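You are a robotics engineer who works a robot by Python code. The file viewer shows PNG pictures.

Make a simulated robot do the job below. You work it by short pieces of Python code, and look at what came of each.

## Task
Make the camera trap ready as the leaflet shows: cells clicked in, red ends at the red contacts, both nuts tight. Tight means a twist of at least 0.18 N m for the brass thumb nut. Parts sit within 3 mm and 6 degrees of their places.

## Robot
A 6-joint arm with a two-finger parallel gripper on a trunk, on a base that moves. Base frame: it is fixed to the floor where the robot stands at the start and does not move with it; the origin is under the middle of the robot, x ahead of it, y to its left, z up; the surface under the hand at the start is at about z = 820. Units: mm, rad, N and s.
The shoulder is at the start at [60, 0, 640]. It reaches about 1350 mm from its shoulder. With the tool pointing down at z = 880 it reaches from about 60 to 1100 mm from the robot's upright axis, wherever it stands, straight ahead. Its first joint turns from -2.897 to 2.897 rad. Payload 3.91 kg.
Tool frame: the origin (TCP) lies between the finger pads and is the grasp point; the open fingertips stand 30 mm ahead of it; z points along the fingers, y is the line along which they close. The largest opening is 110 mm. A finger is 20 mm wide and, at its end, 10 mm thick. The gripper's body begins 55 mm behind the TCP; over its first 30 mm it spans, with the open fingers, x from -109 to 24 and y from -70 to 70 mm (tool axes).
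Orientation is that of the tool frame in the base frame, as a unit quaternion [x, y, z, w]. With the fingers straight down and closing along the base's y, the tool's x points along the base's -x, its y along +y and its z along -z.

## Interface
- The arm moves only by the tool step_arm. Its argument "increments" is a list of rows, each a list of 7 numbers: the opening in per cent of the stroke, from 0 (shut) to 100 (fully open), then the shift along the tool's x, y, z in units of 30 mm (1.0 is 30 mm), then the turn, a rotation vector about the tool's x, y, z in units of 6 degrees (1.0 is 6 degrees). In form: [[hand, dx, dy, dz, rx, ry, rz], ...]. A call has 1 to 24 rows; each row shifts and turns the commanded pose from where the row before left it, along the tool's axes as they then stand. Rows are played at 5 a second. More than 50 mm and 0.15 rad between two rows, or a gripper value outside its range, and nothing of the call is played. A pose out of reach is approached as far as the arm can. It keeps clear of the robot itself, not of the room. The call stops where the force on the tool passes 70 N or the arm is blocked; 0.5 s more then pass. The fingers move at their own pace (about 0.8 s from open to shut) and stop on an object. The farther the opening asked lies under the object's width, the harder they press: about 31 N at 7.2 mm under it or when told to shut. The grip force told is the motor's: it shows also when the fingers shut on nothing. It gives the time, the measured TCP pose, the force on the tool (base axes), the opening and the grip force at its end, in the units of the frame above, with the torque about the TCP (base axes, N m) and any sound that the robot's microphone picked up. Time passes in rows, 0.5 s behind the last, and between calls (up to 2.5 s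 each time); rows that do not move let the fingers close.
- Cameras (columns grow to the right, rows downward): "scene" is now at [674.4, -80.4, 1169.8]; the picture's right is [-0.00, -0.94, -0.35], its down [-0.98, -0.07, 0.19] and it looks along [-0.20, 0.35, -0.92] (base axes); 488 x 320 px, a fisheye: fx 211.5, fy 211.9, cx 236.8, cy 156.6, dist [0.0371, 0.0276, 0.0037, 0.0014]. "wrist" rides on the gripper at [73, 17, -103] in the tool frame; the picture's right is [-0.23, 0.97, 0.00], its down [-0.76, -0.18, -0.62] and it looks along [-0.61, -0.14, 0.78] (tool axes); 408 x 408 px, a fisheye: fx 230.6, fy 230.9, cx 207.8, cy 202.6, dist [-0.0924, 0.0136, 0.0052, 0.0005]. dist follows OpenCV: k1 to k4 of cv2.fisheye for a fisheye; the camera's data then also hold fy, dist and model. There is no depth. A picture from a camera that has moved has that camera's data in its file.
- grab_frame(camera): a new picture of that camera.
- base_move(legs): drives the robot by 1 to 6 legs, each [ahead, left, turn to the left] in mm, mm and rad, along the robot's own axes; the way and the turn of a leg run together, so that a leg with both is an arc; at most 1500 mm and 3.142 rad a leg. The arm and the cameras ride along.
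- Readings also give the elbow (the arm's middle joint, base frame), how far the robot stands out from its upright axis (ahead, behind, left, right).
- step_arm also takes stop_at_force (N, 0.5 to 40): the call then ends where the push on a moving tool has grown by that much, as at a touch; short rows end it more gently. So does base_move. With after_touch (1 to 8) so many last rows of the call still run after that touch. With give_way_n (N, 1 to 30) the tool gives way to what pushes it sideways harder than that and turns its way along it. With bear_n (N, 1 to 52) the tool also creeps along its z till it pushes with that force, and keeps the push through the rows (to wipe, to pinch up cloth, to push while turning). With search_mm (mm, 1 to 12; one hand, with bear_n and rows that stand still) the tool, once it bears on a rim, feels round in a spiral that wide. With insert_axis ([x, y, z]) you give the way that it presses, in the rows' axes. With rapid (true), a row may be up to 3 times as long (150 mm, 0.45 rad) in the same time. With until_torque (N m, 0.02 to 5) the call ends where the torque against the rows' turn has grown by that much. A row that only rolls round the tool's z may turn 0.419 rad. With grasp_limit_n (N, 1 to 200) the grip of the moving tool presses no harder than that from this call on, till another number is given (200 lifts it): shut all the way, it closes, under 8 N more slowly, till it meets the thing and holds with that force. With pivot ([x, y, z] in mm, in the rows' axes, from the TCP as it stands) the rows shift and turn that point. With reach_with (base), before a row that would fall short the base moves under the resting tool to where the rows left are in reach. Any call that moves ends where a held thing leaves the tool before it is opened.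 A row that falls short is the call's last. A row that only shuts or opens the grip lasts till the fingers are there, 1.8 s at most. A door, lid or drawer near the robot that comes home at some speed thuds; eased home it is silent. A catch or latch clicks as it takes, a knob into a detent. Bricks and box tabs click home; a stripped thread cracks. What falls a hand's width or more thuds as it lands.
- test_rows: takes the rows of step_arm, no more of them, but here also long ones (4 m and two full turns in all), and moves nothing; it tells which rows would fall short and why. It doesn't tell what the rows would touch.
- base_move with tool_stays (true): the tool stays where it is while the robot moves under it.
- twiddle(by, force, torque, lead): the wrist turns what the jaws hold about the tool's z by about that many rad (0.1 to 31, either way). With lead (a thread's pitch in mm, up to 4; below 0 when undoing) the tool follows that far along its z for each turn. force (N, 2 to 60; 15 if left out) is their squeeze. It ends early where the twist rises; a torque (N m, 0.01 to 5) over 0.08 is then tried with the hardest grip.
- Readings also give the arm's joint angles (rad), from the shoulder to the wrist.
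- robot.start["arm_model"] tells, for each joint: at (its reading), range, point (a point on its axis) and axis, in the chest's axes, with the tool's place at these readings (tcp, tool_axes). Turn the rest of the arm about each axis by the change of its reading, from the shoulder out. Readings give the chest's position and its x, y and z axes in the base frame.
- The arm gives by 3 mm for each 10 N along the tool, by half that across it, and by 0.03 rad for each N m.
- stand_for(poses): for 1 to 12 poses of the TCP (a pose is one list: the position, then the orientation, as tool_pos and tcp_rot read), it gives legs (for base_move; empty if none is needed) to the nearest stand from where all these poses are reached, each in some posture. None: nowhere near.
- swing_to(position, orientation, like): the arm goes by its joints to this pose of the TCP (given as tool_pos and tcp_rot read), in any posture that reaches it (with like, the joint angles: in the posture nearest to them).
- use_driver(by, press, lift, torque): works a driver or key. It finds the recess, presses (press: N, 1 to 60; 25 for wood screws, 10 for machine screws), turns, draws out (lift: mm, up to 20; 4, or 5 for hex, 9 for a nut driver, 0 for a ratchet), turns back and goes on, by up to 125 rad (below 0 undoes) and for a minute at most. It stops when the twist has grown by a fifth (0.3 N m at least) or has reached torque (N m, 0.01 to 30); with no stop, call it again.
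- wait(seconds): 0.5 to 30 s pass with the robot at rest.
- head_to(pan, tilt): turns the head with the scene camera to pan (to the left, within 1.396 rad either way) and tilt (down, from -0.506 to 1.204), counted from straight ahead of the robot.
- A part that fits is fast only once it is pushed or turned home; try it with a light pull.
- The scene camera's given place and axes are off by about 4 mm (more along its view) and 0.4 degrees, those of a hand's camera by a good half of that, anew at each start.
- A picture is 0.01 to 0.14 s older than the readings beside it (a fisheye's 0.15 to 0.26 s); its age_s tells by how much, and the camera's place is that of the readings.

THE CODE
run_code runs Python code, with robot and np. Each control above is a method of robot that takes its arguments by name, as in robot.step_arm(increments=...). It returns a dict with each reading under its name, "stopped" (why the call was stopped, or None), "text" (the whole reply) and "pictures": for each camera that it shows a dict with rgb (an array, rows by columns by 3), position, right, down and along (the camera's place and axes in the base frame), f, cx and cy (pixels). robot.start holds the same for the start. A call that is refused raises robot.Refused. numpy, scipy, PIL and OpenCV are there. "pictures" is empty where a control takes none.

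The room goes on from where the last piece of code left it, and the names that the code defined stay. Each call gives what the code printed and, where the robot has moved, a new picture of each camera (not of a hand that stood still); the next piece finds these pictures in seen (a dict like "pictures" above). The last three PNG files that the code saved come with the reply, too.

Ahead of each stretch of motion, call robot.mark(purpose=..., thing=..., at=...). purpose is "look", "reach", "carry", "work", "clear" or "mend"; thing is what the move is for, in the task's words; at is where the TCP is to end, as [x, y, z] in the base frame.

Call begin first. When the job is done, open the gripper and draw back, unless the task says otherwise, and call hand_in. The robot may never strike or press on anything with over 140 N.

Request:
begin()

```text
The code runs in /workdir/runs/start0.
t: 0.0
tool_pos: [583.1, -113.2, 1128.1]
tcp_rot: [0.0, 1.0, 0.0, -0.001]
wrist_force: [-0.2, -0.3, 0.0]
wrist_torque: [0.0, 0.0, 0.0]
gripper_width: 110.1
grip_force: 0.0
joint angles: [0.215, -0.091, 0.0, 1.562, 0.0, 1.669, -0.215]
elbow: [52.4, 4.6, 1231.3]
robot x, y, heading: [2.0, 0.6, -0.001]
stands out: [703.0, 305.0, 305.0, 305.0]
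chest position: [61.1, -0.3, 639.0]
chest axes: [[1.0, 0.0, -0.0025], [0.0, 1.0, 0.0003], [0.0025, -0.0003, 1.0]]
head pan, tilt: [0.361, 0.199]
at 0 s; pictures: scene, wrist
```

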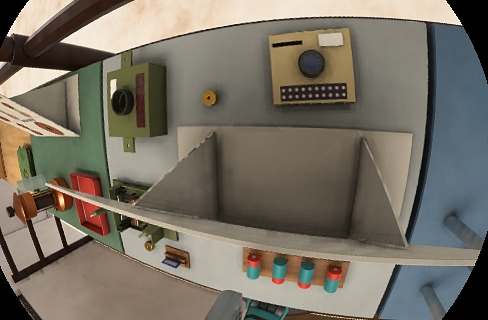

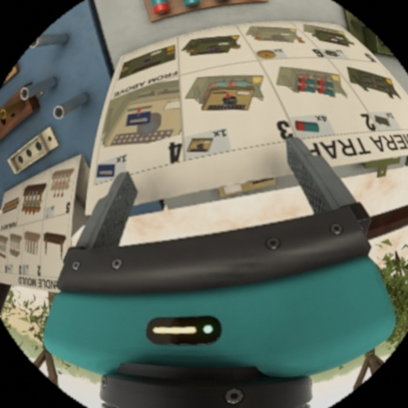

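```python
import numpy as np, cv2
from PIL import Image
s=robot.start
for k,v in s.items():
    if k!='pictures': print(k, v)
for n,p in s['pictures'].items():
    print(n,{k:v for k,v in p.items() if k!='rgb'})
    im=Image.fromarray(p['rgb']); im.resize((im.width*3,im.height*3),Image.LANCZOS).save(f'{n}_0.png')
print([m for m in dir(robot) if not m.startswith('_')])
```

```text
stopped None
text t: 0.0
tool_pos: [583.1, -113.2, 1128.1]
tcp_rot: [0.0, 1.0, 0.0, -0.001]
wrist_force: [-0.2, -0.3, 0.0]
wrist_torque: [0.0, 0.0, 0.0]
gripper_width: 110.1
grip_force: 0.0
joint angles: [0.215, -0.091, 0.0, 1.562, 0.0, 1.669, -0.215]
elbow: [52.4, 4.6, 1231.3]
robot x, y, heading: [2.0, 0.6, -0.001]
stands out: [703.0, 305.0, 305.0, 305.0]
chest position: [61.1, -0.3, 639.0]
chest axes: [[1.0, 0.0, -0.0025], [0.0, 1.0, 0.0003], [0.0025, -0.0003, 1.0]]
head pan, tilt: [0.361, 0.199]
t 0.0
tool_pos [583.1, -113.2, 1128.1]
tcp_rot [0.0, 1.0, 0.0, -0.001]
wrist_force [-0.2, -0.3, 0.0]
wrist_torque [0.0, 0.0, 0.0]
gripper_width 110.1
grip_force 0.0
joint angles [0.215, -0.091, 0.0, 1.562, 0.0, 1.669, -0.215]
elbow [52.4, 4.6, 1231.3]
robot x, y, heading [2.0, 0.6, -0.001]
stands out [703.0, 305.0, 305.0, 305.0]
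chest position [61.1, -0.3, 639.0]
chest axes [[1.0, 0.0, -0.0025], [0.0, 1.0, 0.0003], [0.0025, -0.0003, 1.0]]
head pan, tilt [0.361, 0.199]
arm_model {'at': [0.21485, -0.09111, 0.0, 1.56207, 0.00035, 1.66923, -0.21468], 'range': [[-2.86234, 2.86234], [-1.46608, 2.05949], [0.0, 0.0], [0.03491, 2.56563], [-2.86234, 2.86234], [-2.00713, 2.00713], [-3.00197, 3.00197]], 'point': [[-1.2, 0.2, -149.3], [-1.6, 0.2, 0.7], [-17.9, 3.7, 177.7], [-10.8, 2.1, 595.2], [154.7, -34.0, 659.1], [516.4, -112.9, 697.2], [516.6, -113.0, 627.2]], 'axis': [[0.0025, -0.0003, -1.0], [0.2132, 0.977, 0.0002], [0.0, 0.0, 0.0], [0.2132, 0.977, 0.0002], [0.9719, -0.2121, 0.1023], [0.2131, 0.977, 0.0005], [0.0041, -0.0004, -1.0]], 'slides': [False, False, False, False, False, False, False], 'tcp': [517.2, -113.0, 492.2], 'tool_axes': [[-1.0, 0.0001, -0.0041], [0.0001, 1.0, -0.0004], [0.0041, -0.0004, -1.0]]}
scene {'position': array([ 674.4,  -80.4, 1169.8]), 'right': array([-4.000e-04, -9.351e-01, -3.544e-01]), 'down': array([-0.98  , -0.0701,  0.186 ]), 'along': array([-0.1988,  0.3474, -0.9164]), 'f': 211.5, 'cx': 236.8, 'cy': 156.6, 'fy': 211.9, 'dist': array([0.0371, 0.0276, 0.0037, 0.0014]), 'model': 'fisheye', 'age_s': 0.204}
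wrist {'position': array([ 509.9,  -97.8, 1229.9]), 'right': array([ 2.280e-01,  9.736e-01, -4.000e-04]), 'down': array([ 0.7628, -0.1783,  0.6216]), 'along': array([ 0.6052, -0.1419, -0.7833]), 'f': 230.6, 'cx': 207.8, 'cy': 202.6, 'fy': 230.9, 'dist': array([-0.0924,  0.0136,  0.0052,  0.0005]), 'model': 'fisheye', 'age_s': 0.179}
['Refused', 'start']
at 0 s; pictures: scene_0.png, wrist_0.png
```

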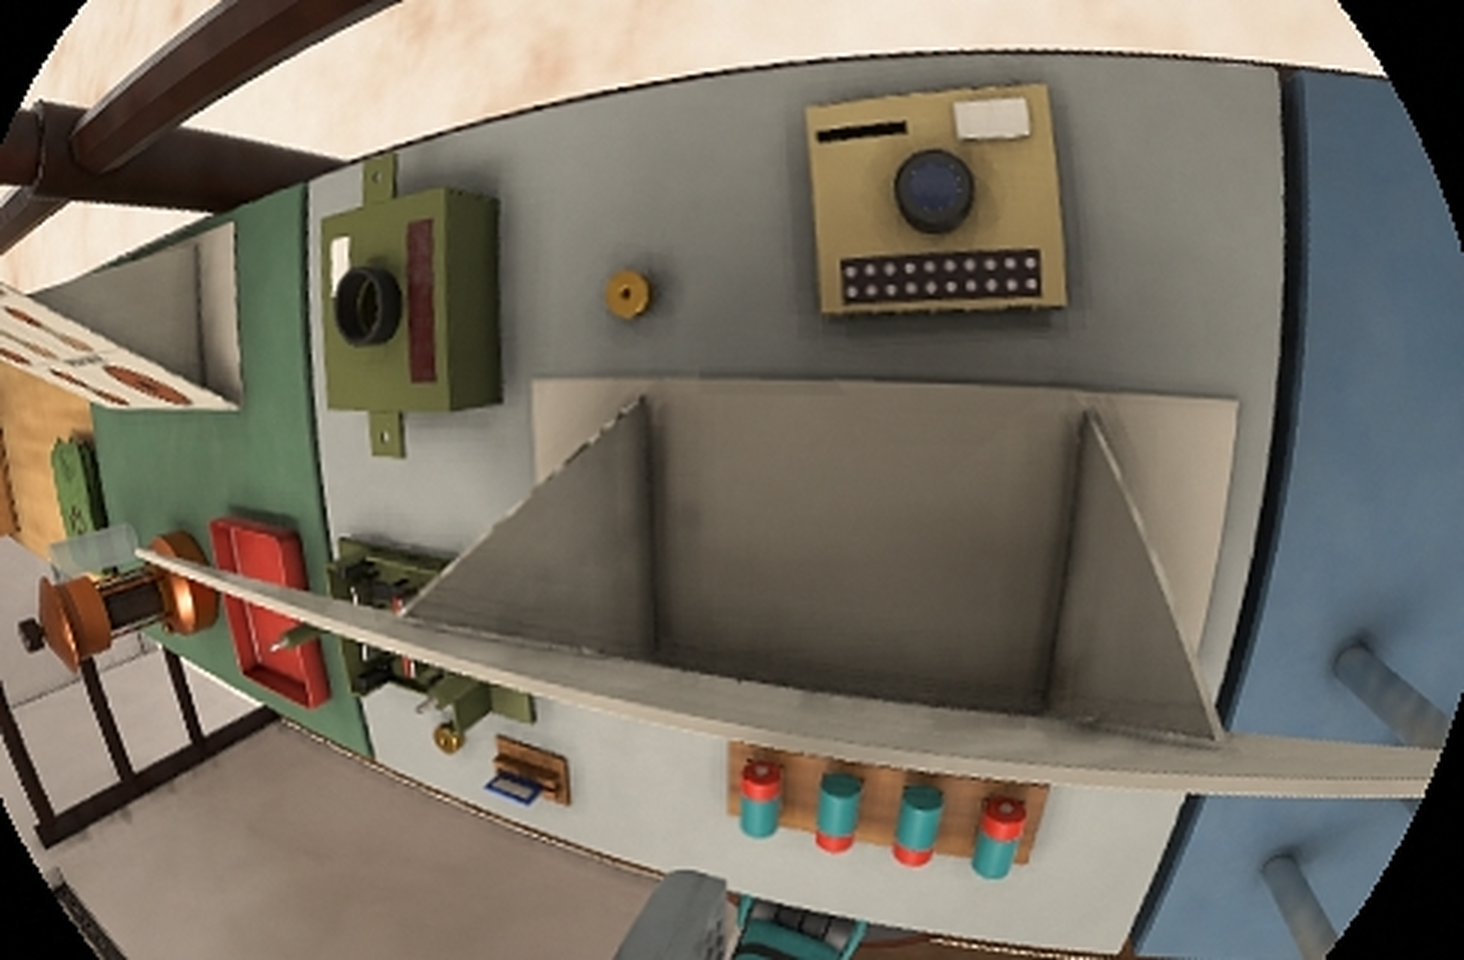

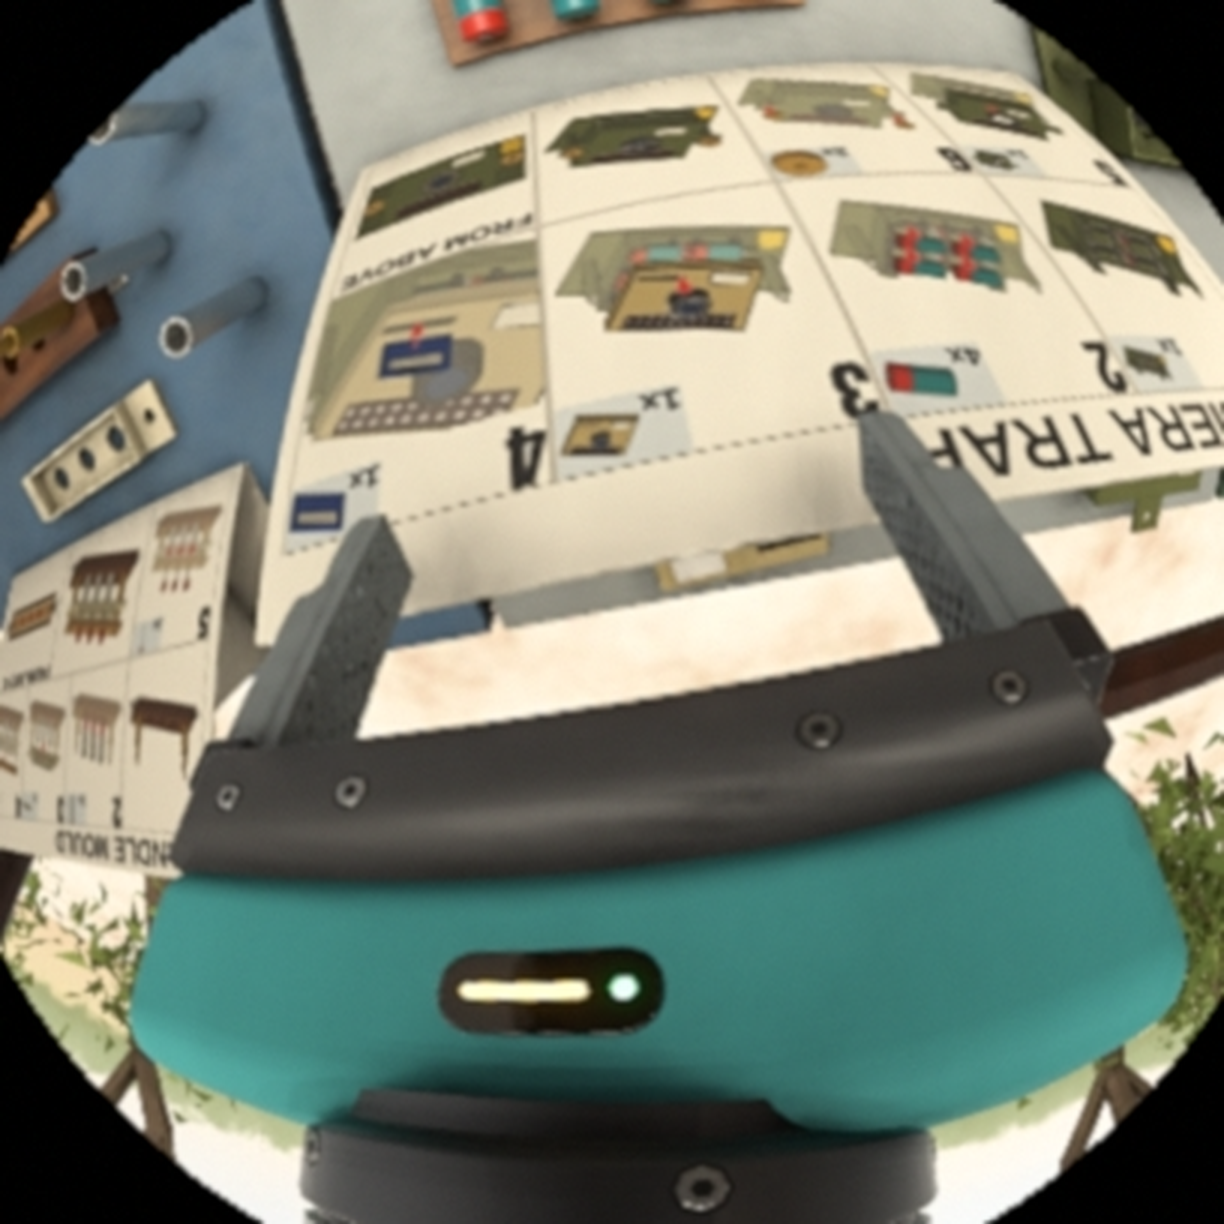

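```python
from scipy.spatial.transform import Rotation as Rot
def camR(p): return np.stack([p['right'],p['down'],p['along']],1)
def proj(p,P):
    P=np.asarray(P,float); d=(P-p['position'])@camR(p)
    return projd(p,d)
def projd(p,d):
    r=np.hypot(d[...,0],d[...,1]); th=np.arctan2(r,d[...,2]); k=p['dist']
    td=th*(1+k[0]*th**2+k[1]*th**4+k[2]*th**6+k[3]*th**8)
    s=td/np.maximum(r,1e-9)
    return np.stack([p['f']*s*d[...,0]+p['cx'],p['fy']*s*d[...,1]+p['cy']],-1)
def ray(p,u,v):
    x=(u-p['cx'])/p['f']; y=(v-p['cy'])/p['fy']; td=np.hypot(x,y); k=p['dist']; th=td
    for _ in range(30):
        f=th*(1+k[0]*th**2+k[1]*th**4+k[2]*th**6+k[3]*th**8)-td
        df=1+3*k[0]*th**2+5*k[1]*th**4+7*k[2]*th**6+9*k[3]*th**8
        th-=f/df
    d=np.array([np.sin(th)*x/max(td,1e-9),np.sin(th)*y/max(td,1e-9),np.cos(th)])
    d=camR(p)@d
    return d/np.linalg.norm(d)
def onz(p,u,v,z):
    d=ray(p,u,v); return p['position']+d*(z-p['position'][2])/d[2]
def tri(obs):
    A=np.zeros((3,3)); b=np.zeros(3)
    for p,u,v in obs:
        d=ray(p,u,v); M=np.eye(3)-np.outer(d,d); A+=M; b+=M@p['position']
    X=np.linalg.solve(A,b)
    return X,[np.round(proj(p,X)-[u,v],1) for p,u,v in obs]
def plane_img(p,O,U,V,w,h,res):
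    a=np.arange(int(w*res))/res; b=np.arange(int(h*res))/res
    P=np.asarray(O,float)+a[None,:,None]*np.asarray(U,float)+b[:,None,None]*np.asarray(V,float)
    uv=proj(p,P).astype(np.float32)
    return cv2.remap(p['rgb'],uv[...,0],uv[...,1],cv2.INTER_CUBIC)
def ortho(p,x0,x1,y0,y1,z,res,name=None,step=50):
    # up=+x, left=+y
    im=plane_img(p,[x1,y1,z],[0,-1,0],[-1,0,0],y1-y0,x1-x0,res).copy()
    for x in np.arange(np.ceil(x0/step)*step,x1+1e-6,step):
        r=int((x1-x)*res); cv2.line(im,(0,r),(12,r),(255,255,0),1); cv2.putText(im,'%d'%x,(14,r+4),0,0.45,(255,255,0),1)
        for y in np.arange(np.ceil(y0/step)*step,y1+1e-6,step):
            c=int((y1-y)*res); cv2.drawMarker(im,(c,r),(255,255,0),cv2.MARKER_CROSS,5,1)
    for y in np.arange(np.ceil(y0/step)*step,y1+1e-6,step):
        c=int((y1-y)*res); cv2.putText(im,'%d'%y,(c-14,14),0,0.45,(255,255,0),1)
    if name: Image.fromarray(im).save(name)
    return im
def virt(p,target,up,fov,size,name=None):
    z=np.asarray(target,float)-p['position']; z/=np.linalg.norm(z)
    x=np.cross(z,up); x/=np.linalg.norm(x); y=np.cross(z,x)
    w,h=size; f=w/2/np.tan(np.radians(fov/2))
    im=plane_img(p,p['position']+z*f-x*w/2-y*h/2,x,y,w,h,1)
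    if name: Image.fromarray(im).save(name)
    return im
def crop(p,u0,v0,u1,v1,k,name=None,step=10):
    a=np.arange(int((u1-u0)*k))/k+u0; b=np.arange(int((v1-v0)*k))/k+v0
    U,V=np.meshgrid(a.astype(np.float32),b.astype(np.float32))
    im=cv2.remap(p['rgb'],U,V,cv2.INTER_CUBIC).copy()
    for u in np.arange(np.ceil(u0/step)*step,u1,step):
        c=int(round((u-u0)*k)); cv2.line(im,(c,0),(c,8),(255,255,0),1); cv2.putText(im,'%d'%u,(c-12,20),0,0.4,(255,255,0),1)
    for v in np.arange(np.ceil(v0/step)*step,v1,step):
        r=int(round((v-v0)*k)); cv2.line(im,(0,r),(8,r),(255,255,0),1); cv2.putText(im,'%d'%v,(10,r+4),0,0.4,(255,255,0),1)
    if name: Image.fromarray(im).save(name)
    return im
S0=s['pictures']['scene']; W0=s['pictures']['wrist']
ortho(S0,330,900,-400,450,820,1.6,'o1.png')
virt(W0,W0['position']+ray(W0,235,95)*200,[0,0,1],105,(1500,900),'v1.png')
```

```text
at 0 s; pictures: o1.png, v1.png
```

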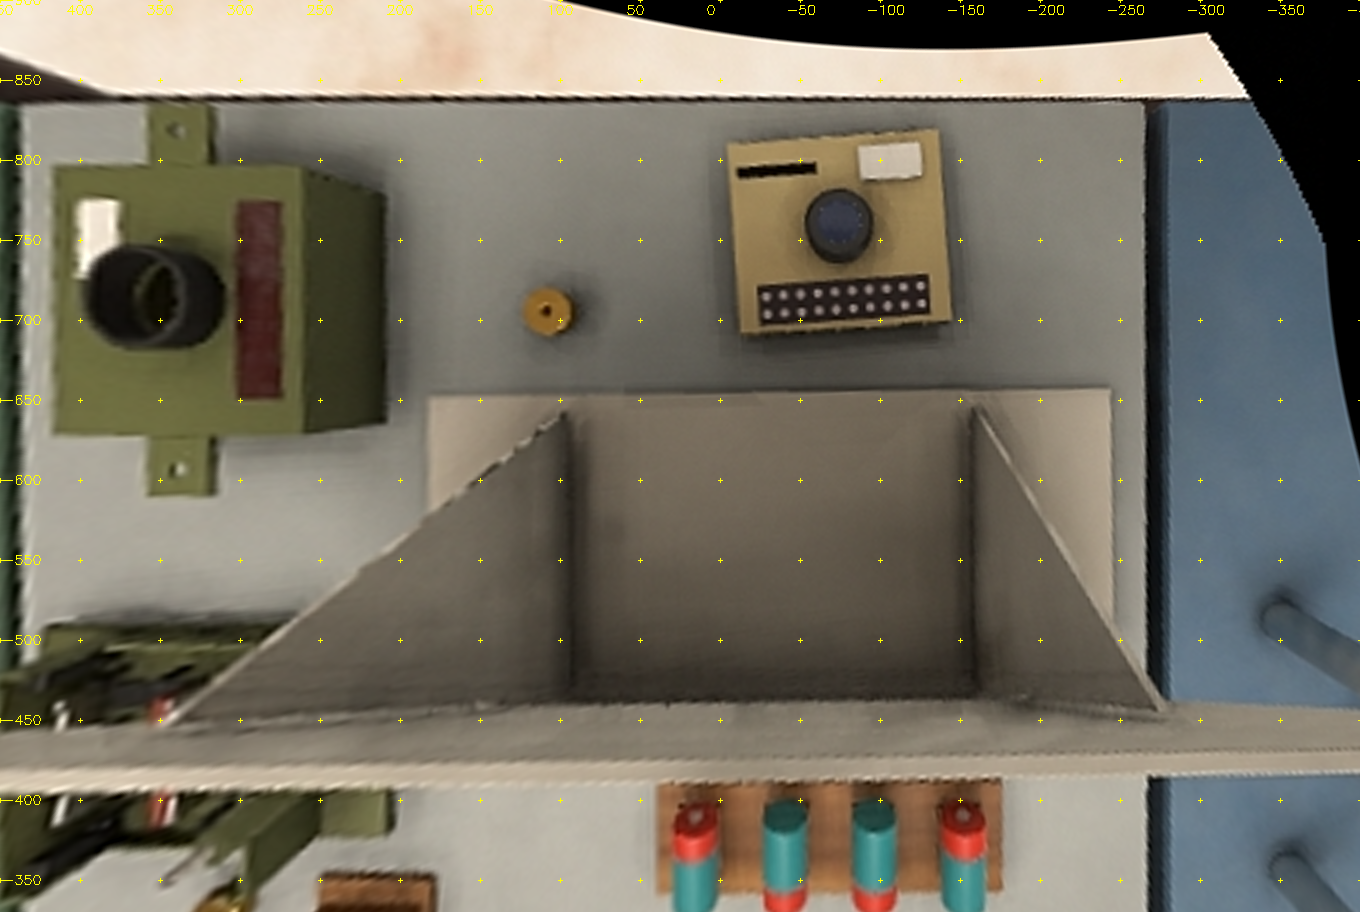

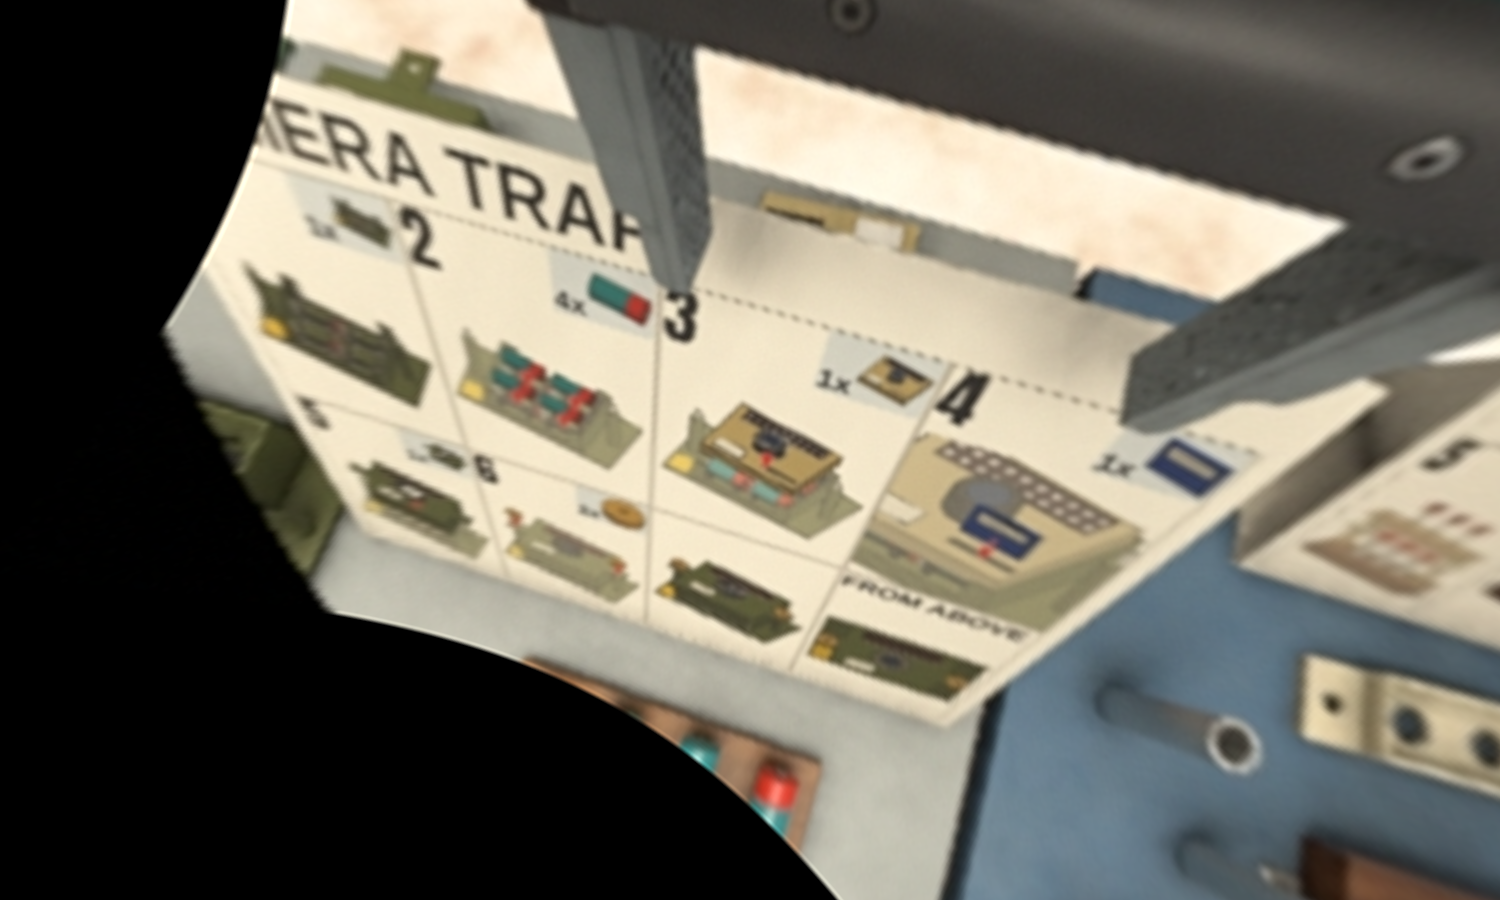

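```python
for uv in [(50,122),(120,55),(150,43),(200,30),(300,21),(345,25)]:
    print('bottom',uv,onz(W0,*uv,822).round(0))
# top edge: planes through each camera
def pl(p,a,b):
    n=np.cross(ray(p,*a),ray(p,*b)); n/=np.linalg.norm(n); return n,n@p['position']
n1,d1=pl(W0,(86,215),(400,157)); n2,d2=pl(S0,(47,184),(470,262))
for y in [-250,-100,0,100,180]:
    A=np.array([n1,n2,[0,1,0]]); print(np.linalg.solve(A,[d1,d2,y]).round(0))
crop(W0,60,0,408,230,4,'c1.png',20)
crop(S0,60,160,400,320,4,'c2.png',20)
```

```text
bottom (50, 122) [ 520. -464.  822.]
bottom (120, 55) [ 459. -248.  822.]
bottom (150, 43) [ 458. -189.  822.]
bottom (200, 30) [ 460. -100.  822.]
bottom (300, 21) [459.  84. 822.]
bottom (345, 25) [457. 188. 822.]
[ 613. -250. 1081.]
[ 611. -100. 1082.]
[ 611.    0. 1083.]
[ 610.  100. 1084.]
[ 609.  180. 1085.]
at 0 s; pictures: c1.png, c2.png
```

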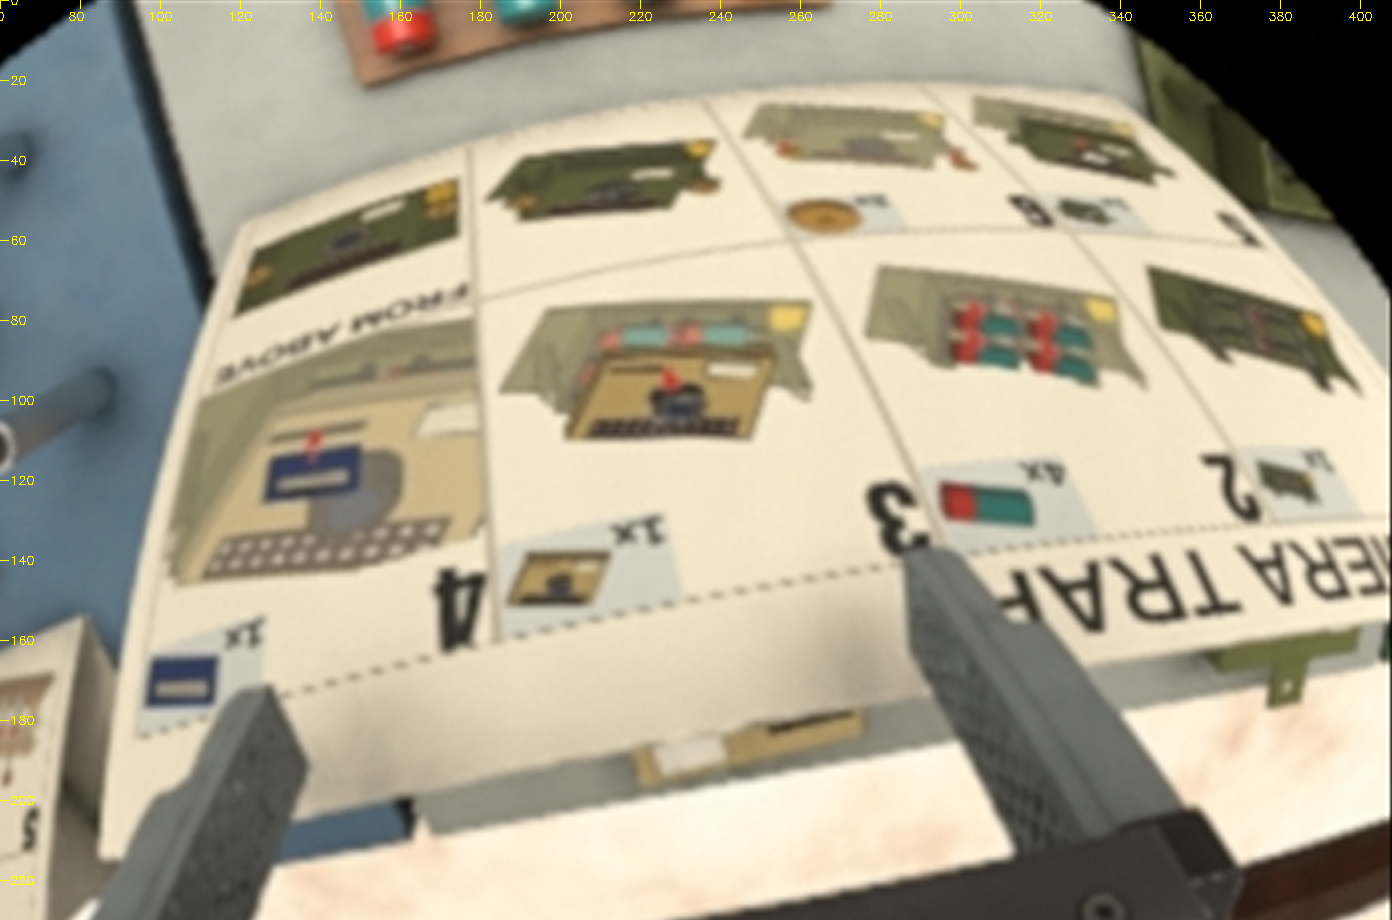

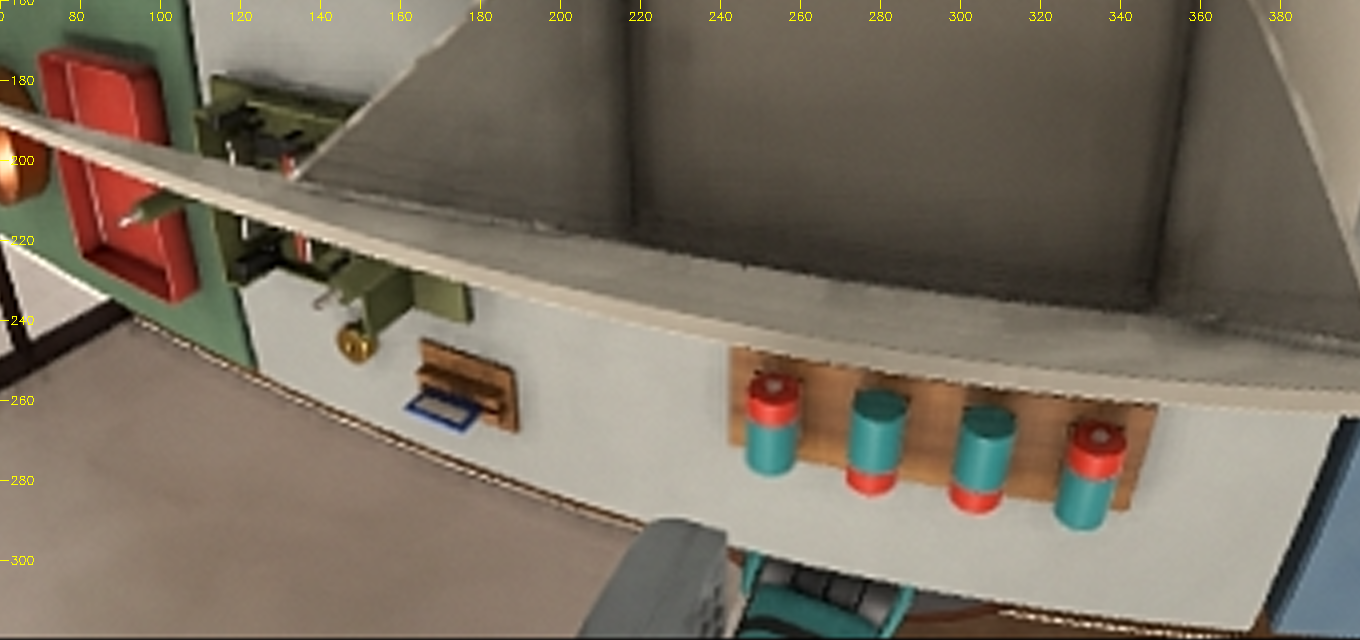

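```python
top=np.array([611,200,1083.]); bot=np.array([459,200,822.])
V=(bot-top); L=np.linalg.norm(V); V/=L; print(L)
# average several frames for less grain
fr=[robot.grab_frame(camera='wrist') for _ in range(4)]
print(fr[0].keys(), fr[0]['text'])
def getp(r,c): return r['pictures'][c]
Wm=dict(W0); Wm['rgb']=np.mean([getp(f,'wrist')['rgb'] for f in fr]+[W0['rgb']],0).astype(np.uint8)
im=plane_img(Wm,top,[0,-1,0],V,460,L,3.3); Image.fromarray(im).save('leaf.png')
ortho(S0,230,560,-260,480,820,2,'o2.png')
```

```text
302.03476621077914
dict_keys(['stopped', 'text', 'taken', 'pictures']) taken
at 0 s; pictures: leaf.png, o2.png
```

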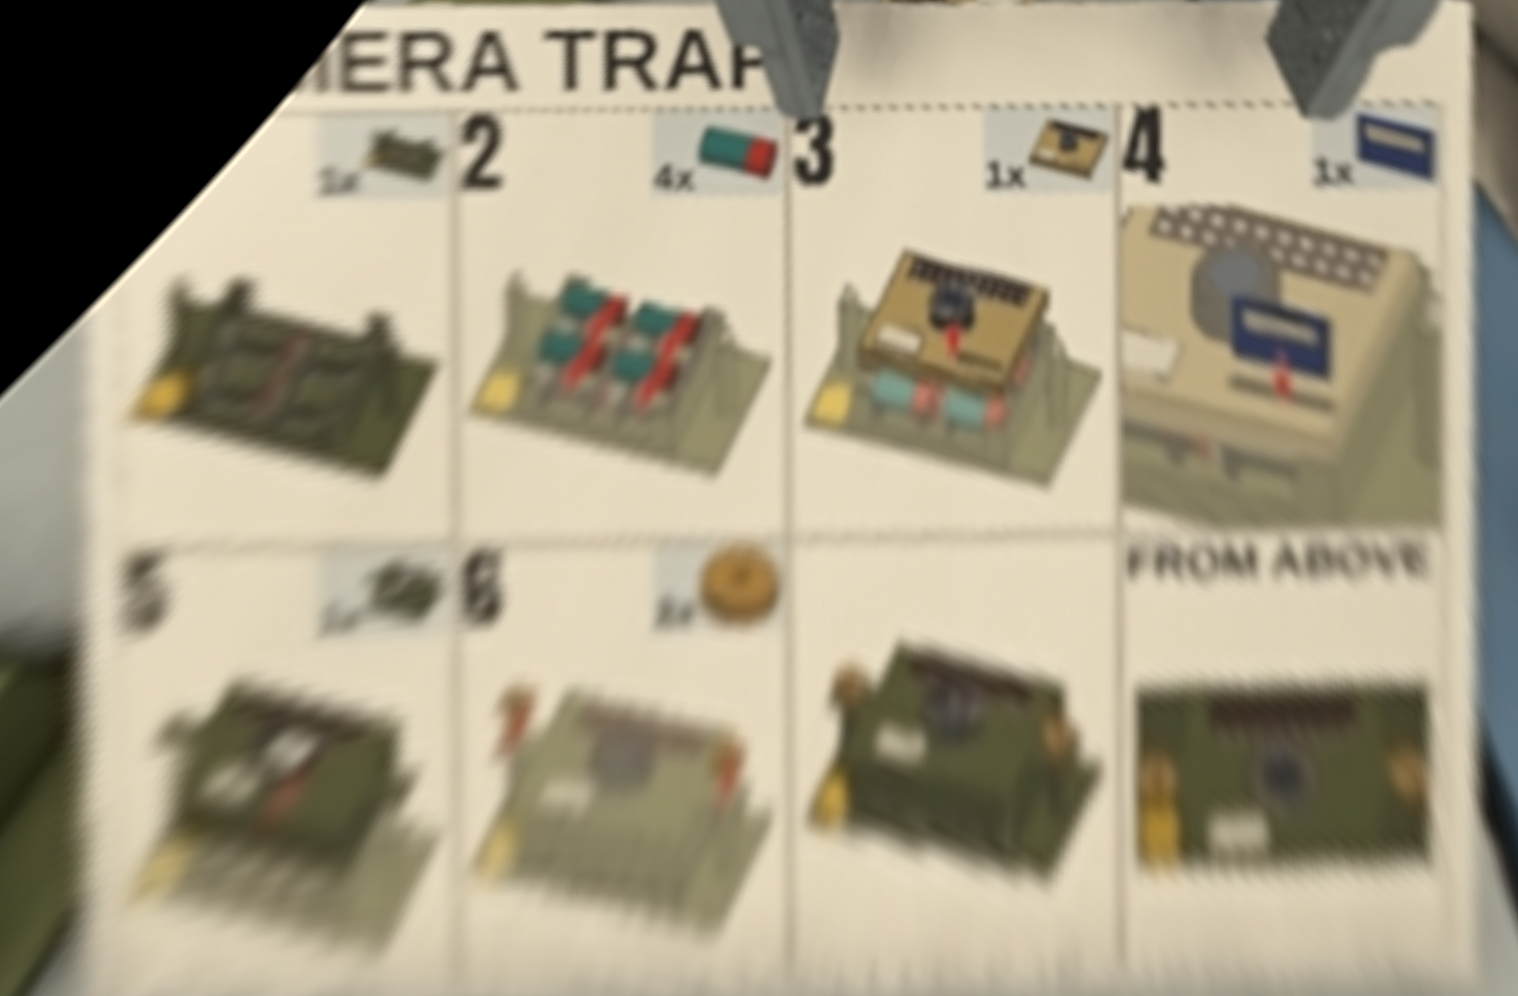

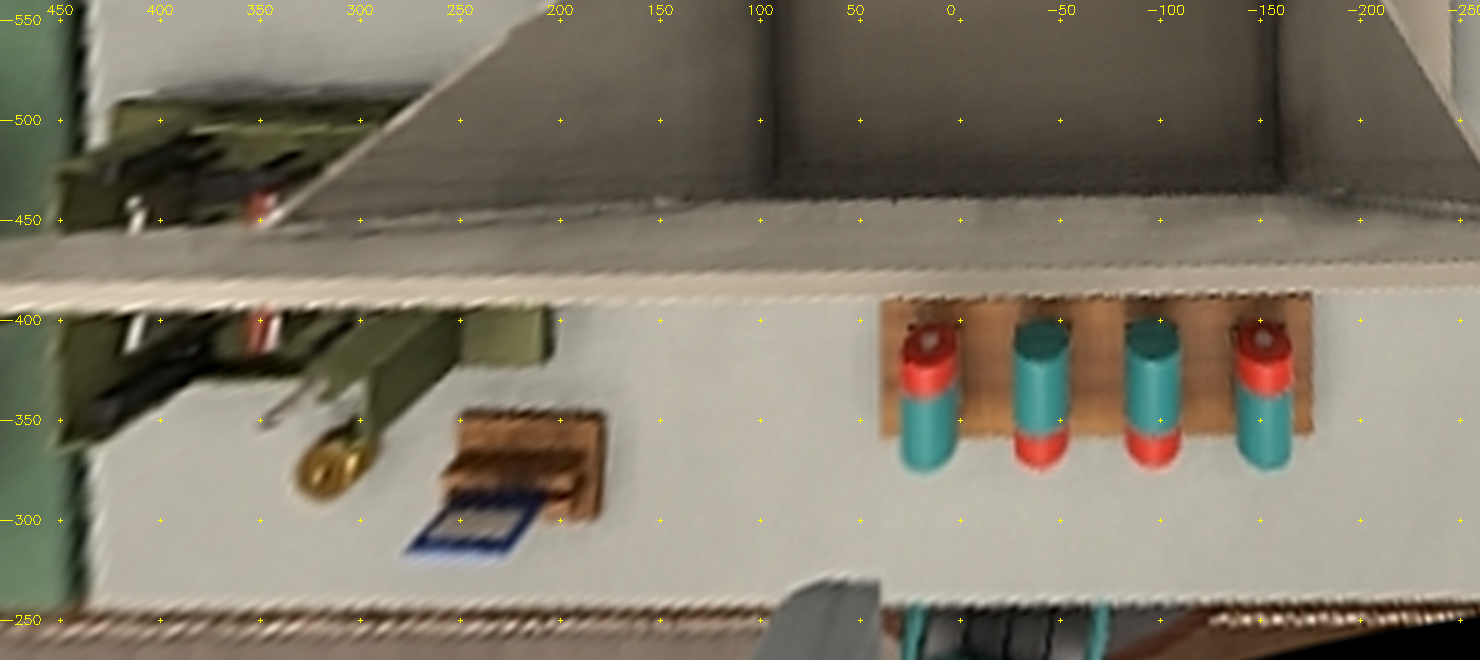

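```python
from scipy.spatial.transform import Slerp
from scipy.interpolate import CubicSpline
R0=Rot.from_quat([0,1,0,0])
def yawR(deg): return Rot.from_euler('z',deg,degrees=True)*R0
state={'r':s,'pos':np.array(s['tool_pos']),'rot':Rot.from_quat(s['tcp_rot']),'w':110.}
log=[]
def upd(r,cmd=None,show=True):
    state['r']=r
    mp=np.array(r['tool_pos']); mr=Rot.from_quat(r['tcp_rot'])
    if cmd is not None and not r['stopped']: state['pos'],state['rot']=cmd
    else: state['pos'],state['rot']=mp,mr
    log.append(r)
    if show:
        e=(mr*R0.inv()).as_euler('ZYX',degrees=True).round(2)
        print('t',r['t'],'pos',r['tool_pos'],'ypr',e,'F',r['wrist_force'],'T',r['wrist_torque'],'w',r['gripper_width'],'g',r['grip_force'],'stop:',r['stopped'])
        known={'t','tool_pos','tcp_rot','wrist_force','wrist_torque','gripper_width','grip_force','joint angles','elbow','robot x, y, heading','stands out','chest position','chest axes','head pan, tilt'}
        for l in r['text'].split('\n'):
            if l.split(':')[0] not in known: print('   >',l)
    return r
def rows_from(poses,ws,p=None,R=None):
    p=state['pos'] if p is None else p; R=state['rot'] if R is None else R
    rows=[]
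    for (q,Q),w in zip(poses,ws):
        d=R.inv().apply(q-p)/30; a=(R.inv()*Q).as_rotvec()/np.radians(6)
        rows.append([float(np.clip(w/110*100,0,100))]+[float(x) for x in d]+[float(x) for x in a]); p,R=q,Q
    return rows
def bez(pts,n=200):
    from math import comb
    pts=np.array(pts,float); m=len(pts)-1; t=np.linspace(0,1,n)[:,None]
    return sum(comb(m,i)*t**i*(1-t)**(m-i)*pts[i] for i in range(m+1))
def ease(n):
    t=np.arange(1,n+1)/n
    a=0.25
    v=lambda x: np.minimum(1,np.minimum(x/a,(1-x)/a)*0.85+0.15)
    xs=np.linspace(0,1,1001); c=np.cumsum(v(xs)); c=(c-c[0])/(c[-1]-c[0])
    return np.interp(t,xs,c)
def plan(ctrl,R1=None,w=None,vmax=40,amax=0.135,rspan=(0,1),wspan=(0,0.6),rv=None,n=None):
    """Bezier path from the present pose through control points, turning on the way"""
    p0=state['pos']; Ra=state['rot']; R1=Ra if R1 is None else R1
    C=bez([p0]+list(ctrl)); sl=np.r_[0,np.cumsum(np.linalg.norm(np.diff(C,axis=0),axis=1))]
    if rv is None: rv=(R1*Ra.inv()).as_rotvec()
    w0=state['w']; w=w0 if w is None else w
    for k in ([n] if n else range(1,80)):
        u=ease(k)
        P=np.stack([np.interp(u*sl[-1],sl,C[:,i]) for i in range(3)],1) if sl[-1]>1e-6 else np.tile(p0,(k,1))
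        f=np.clip((u-rspan[0])/(rspan[1]-rspan[0]),0,1)
        if np.max(np.diff(np.r_[0,u]))*sl[-1]<=vmax and np.max(np.diff(np.r_[0,f]))*np.linalg.norm(rv)<=amax: break
    Rs=[Rot.from_rotvec(rv*x)*Ra for x in f]
    ws=[w0 if x<wspan[0] else w for x in u]
    return list(zip(P,Rs)),ws
def run(poses,ws,**kw):
    out=None
    nch=int(np.ceil(len(poses)/24)); sz=int(np.ceil(len(poses)/nch))
    for i in range(0,len(poses),sz):
        ps,w=poses[i:i+sz],ws[i:i+sz]
        out=robot.step_arm(increments=rows_from(ps,w),**kw); state['w']=w[-1]
        upd(out,ps[-1])
        if out['stopped']: break
    return out
def test(poses,ws):
    k=int(np.ceil(len(poses)/24)); ps=poses[::-1][::k][::-1]; w=ws[::-1][::k][::-1]
    print(robot.test_rows(increments=rows_from(ps,w))['text'])
def snap(c,n=3):
    fr=[robot.grab_frame(camera=c)['pictures'][c] for _ in range(n)]
    p=dict(fr[-1]); p['rgb']=np.mean([f['rgb'] for f in fr],0).round().astype(np.uint8)
    r=state['r']; p['tp']=np.array(r['tool_pos']); p['tq']=np.array(r['tcp_rot']); p['head']=r['head pan, tilt']; p['cam']=c
    return p
S0=snap('scene'); W0=snap('wrist')
ps,ws=plan([[450,-40,1130],[375,13,1000]],yawR(0),w=52)
print(len(ps)); test(ps,ws)
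robot.mark(purpose='reach',thing='first cell',at=[375,13,1000])
r=run(ps,ws)
print(r['text'])
for c,p in r['pictures'].items(): print(c,p['position'],p['along'])
```

```text
10
every row is in reach
t 3.3 pos [372.4, 14.2, 1002.4] ypr [0.   0.11 0.  ] F [-0.2, 0.3, 0.8] T [0.02, 0.0, 0.02] w 52.1 g 0.1 stop: None
   > joints allow a turn about the tool's z of: [2.967, -2.967]
t: 3.3
tool_pos: [372.4, 14.2, 1002.4]
tcp_rot: [0.0, 1.0, 0.0, -0.001]
wrist_force: [-0.2, 0.3, 0.8]
wrist_torque: [0.02, 0.0, 0.02]
gripper_width: 52.1
grip_force: 0.1
joint angles: [-0.045, -0.485, 0.0, 2.1, 0.0, 1.531, 0.045]
elbow: [-174.0, -10.3, 1186.7]
joints allow a turn about the tool's z of: [2.967, -2.967]
robot x, y, heading: [2.0, 0.6, -0.001]
stands out: [493.0, 305.0, 305.0, 305.0]
chest position: [60.0, 1.5, 639.5]
chest axes: [[1.0, 0.0, -0.0007], [0.0, 1.0, 0.0], [0.0007, 0.0, 1.0]]
head pan, tilt: [0.361, 0.199]
at 3 s; pictures: scene, wrist
```

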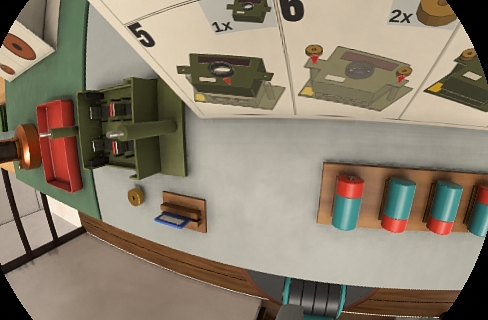

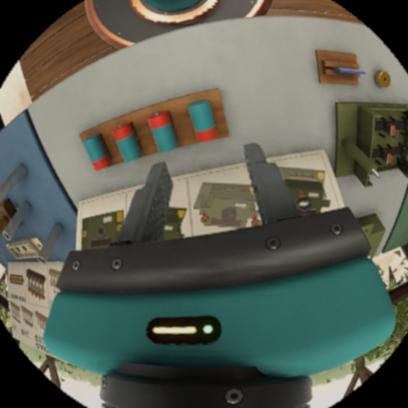

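```python
S1=snap('scene'); W1=snap('wrist')
for p in (S0,S1,W0,W1):
    Rt=Rot.from_quat(p['tq']); print(p['cam'],p['position'],Rt.inv().apply(p['position']-p['tp']).round(1),Rt.inv().apply(p['along']).round(4))
crop(S1,50,60,230,245,7,'c1.png',10)
crop(W1,300,30,408,215,7,'c2.png',10)
im=plane_img(S1,top+V*150,[0,-1,0],V,460,L-150,3.3); im2=plane_img(W1,top+V*150,[0,-1,0],V,460,L-150,3.3); Image.fromarray(np.vstack([im,im2])).save('leaf.png')
```

```text
scene [ 674.4  -80.4 1169.8] [-91.2  32.8 -41.9] [0.197  0.3474 0.9168]
scene [ 464.2   47.4 1044.5] [-91.7  33.2 -42.3] [0.1986 0.3476 0.9164]
wrist [ 509.9  -97.8 1229.9] [  73.4   15.4 -101.7] [-0.6068 -0.1419  0.7821]
wrist [ 300.1   30.  1105.2] [  72.5   15.8 -102.7] [-0.6066 -0.1414  0.7824]
at 3 s; pictures: c1.png, c2.png, leaf.png
```

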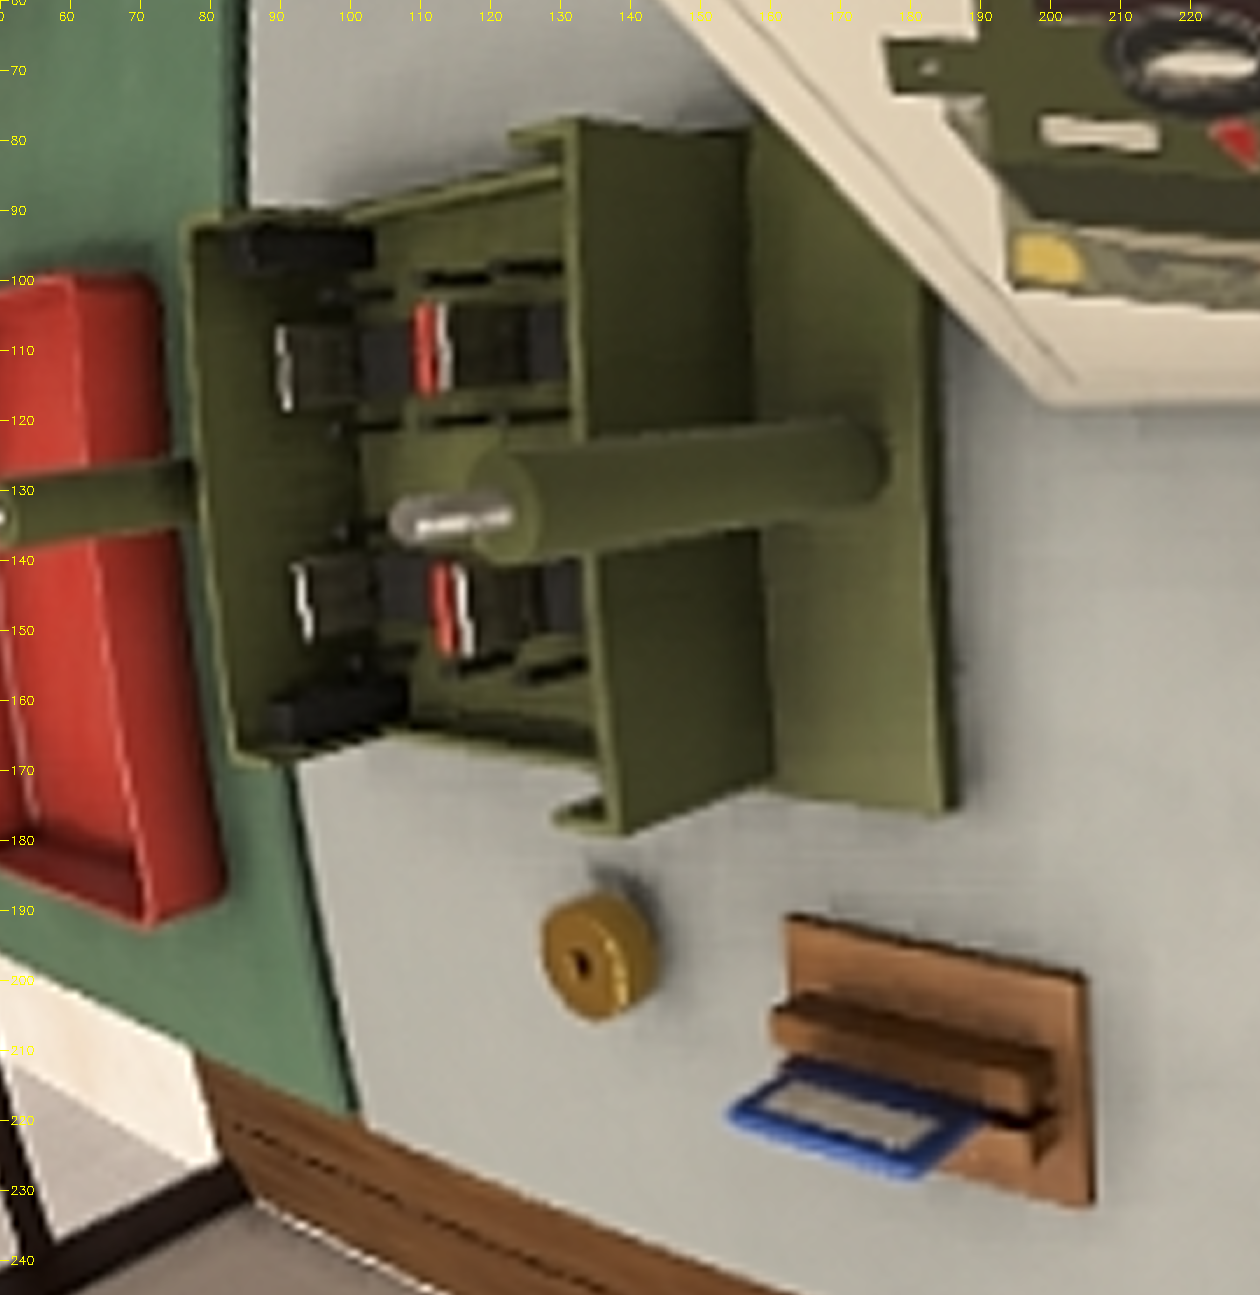

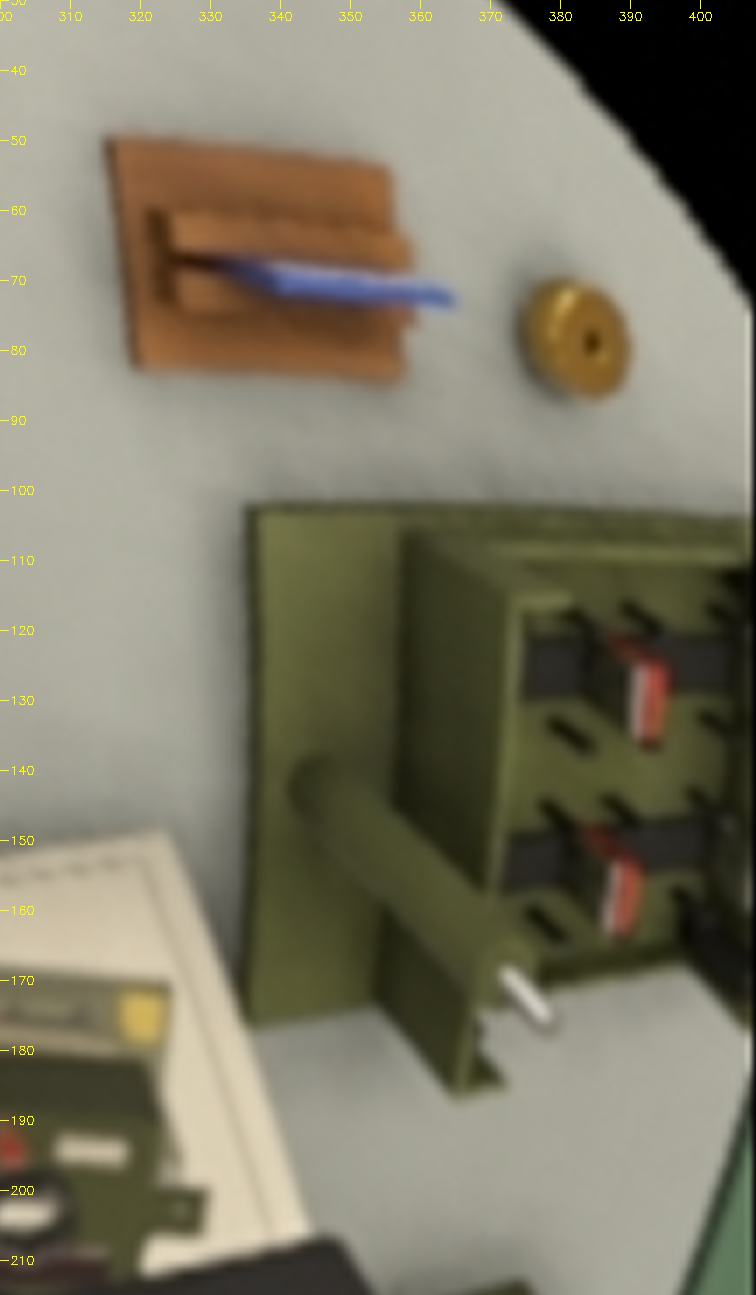

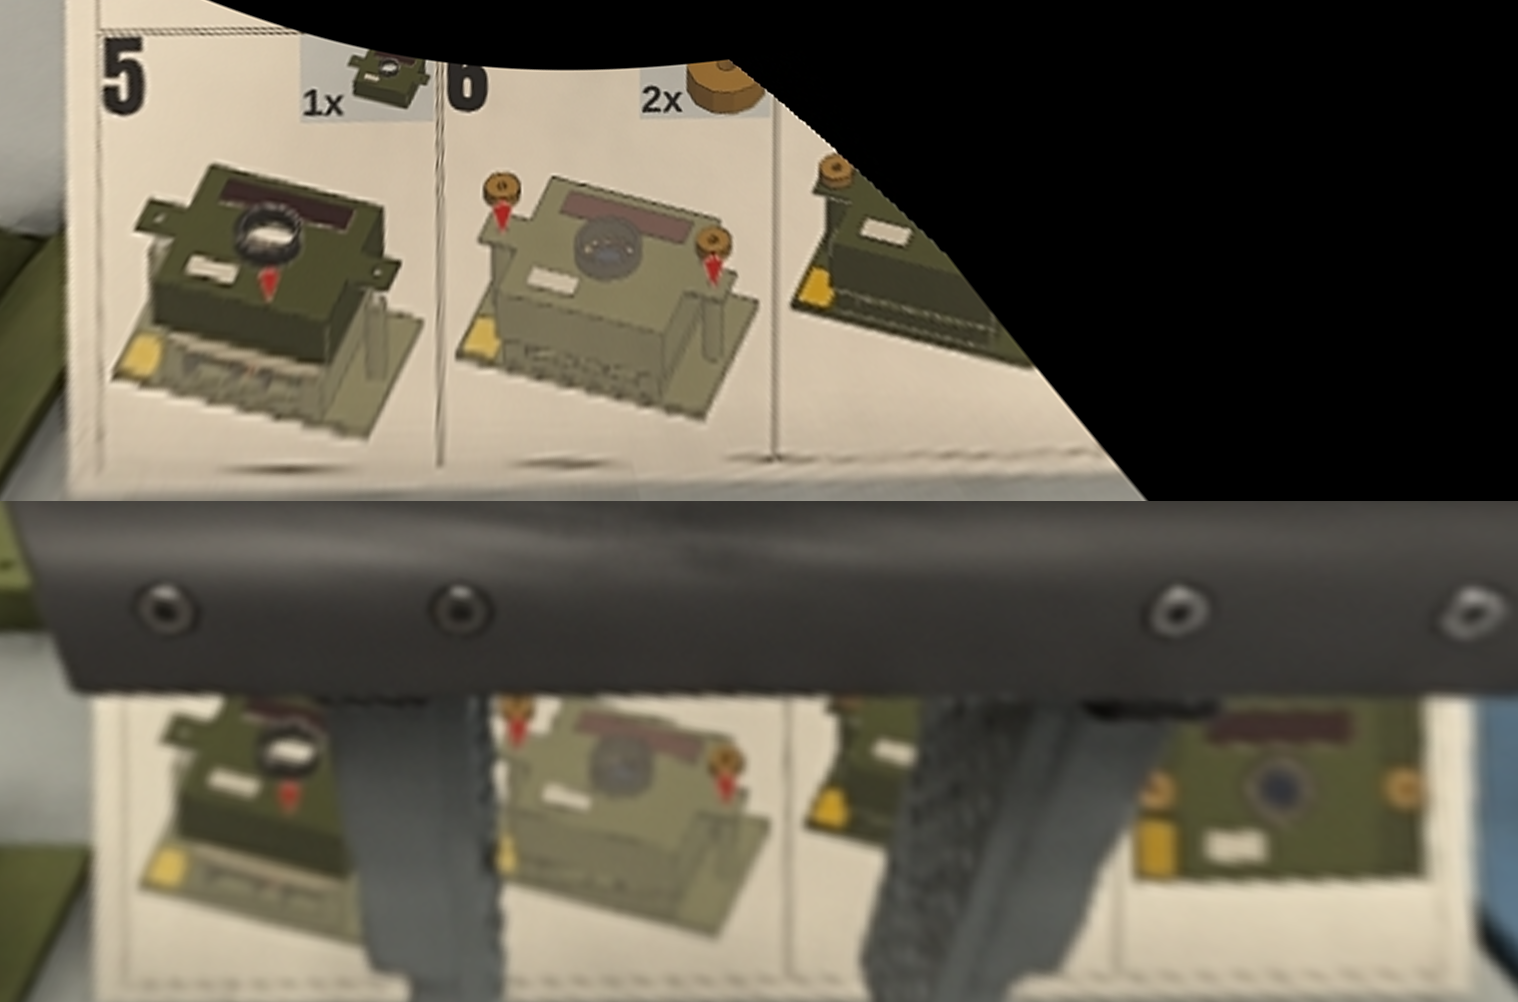

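```python
crop(S1,305,150,488,250,8,'c1.png',10)
crop(W1,70,80,240,180,8,'c2.png',10)
crop(S0,230,235,360,300,10,'c3.png',10)
```

```text
at 3 s; pictures: c1.png, c2.png, c3.png
```

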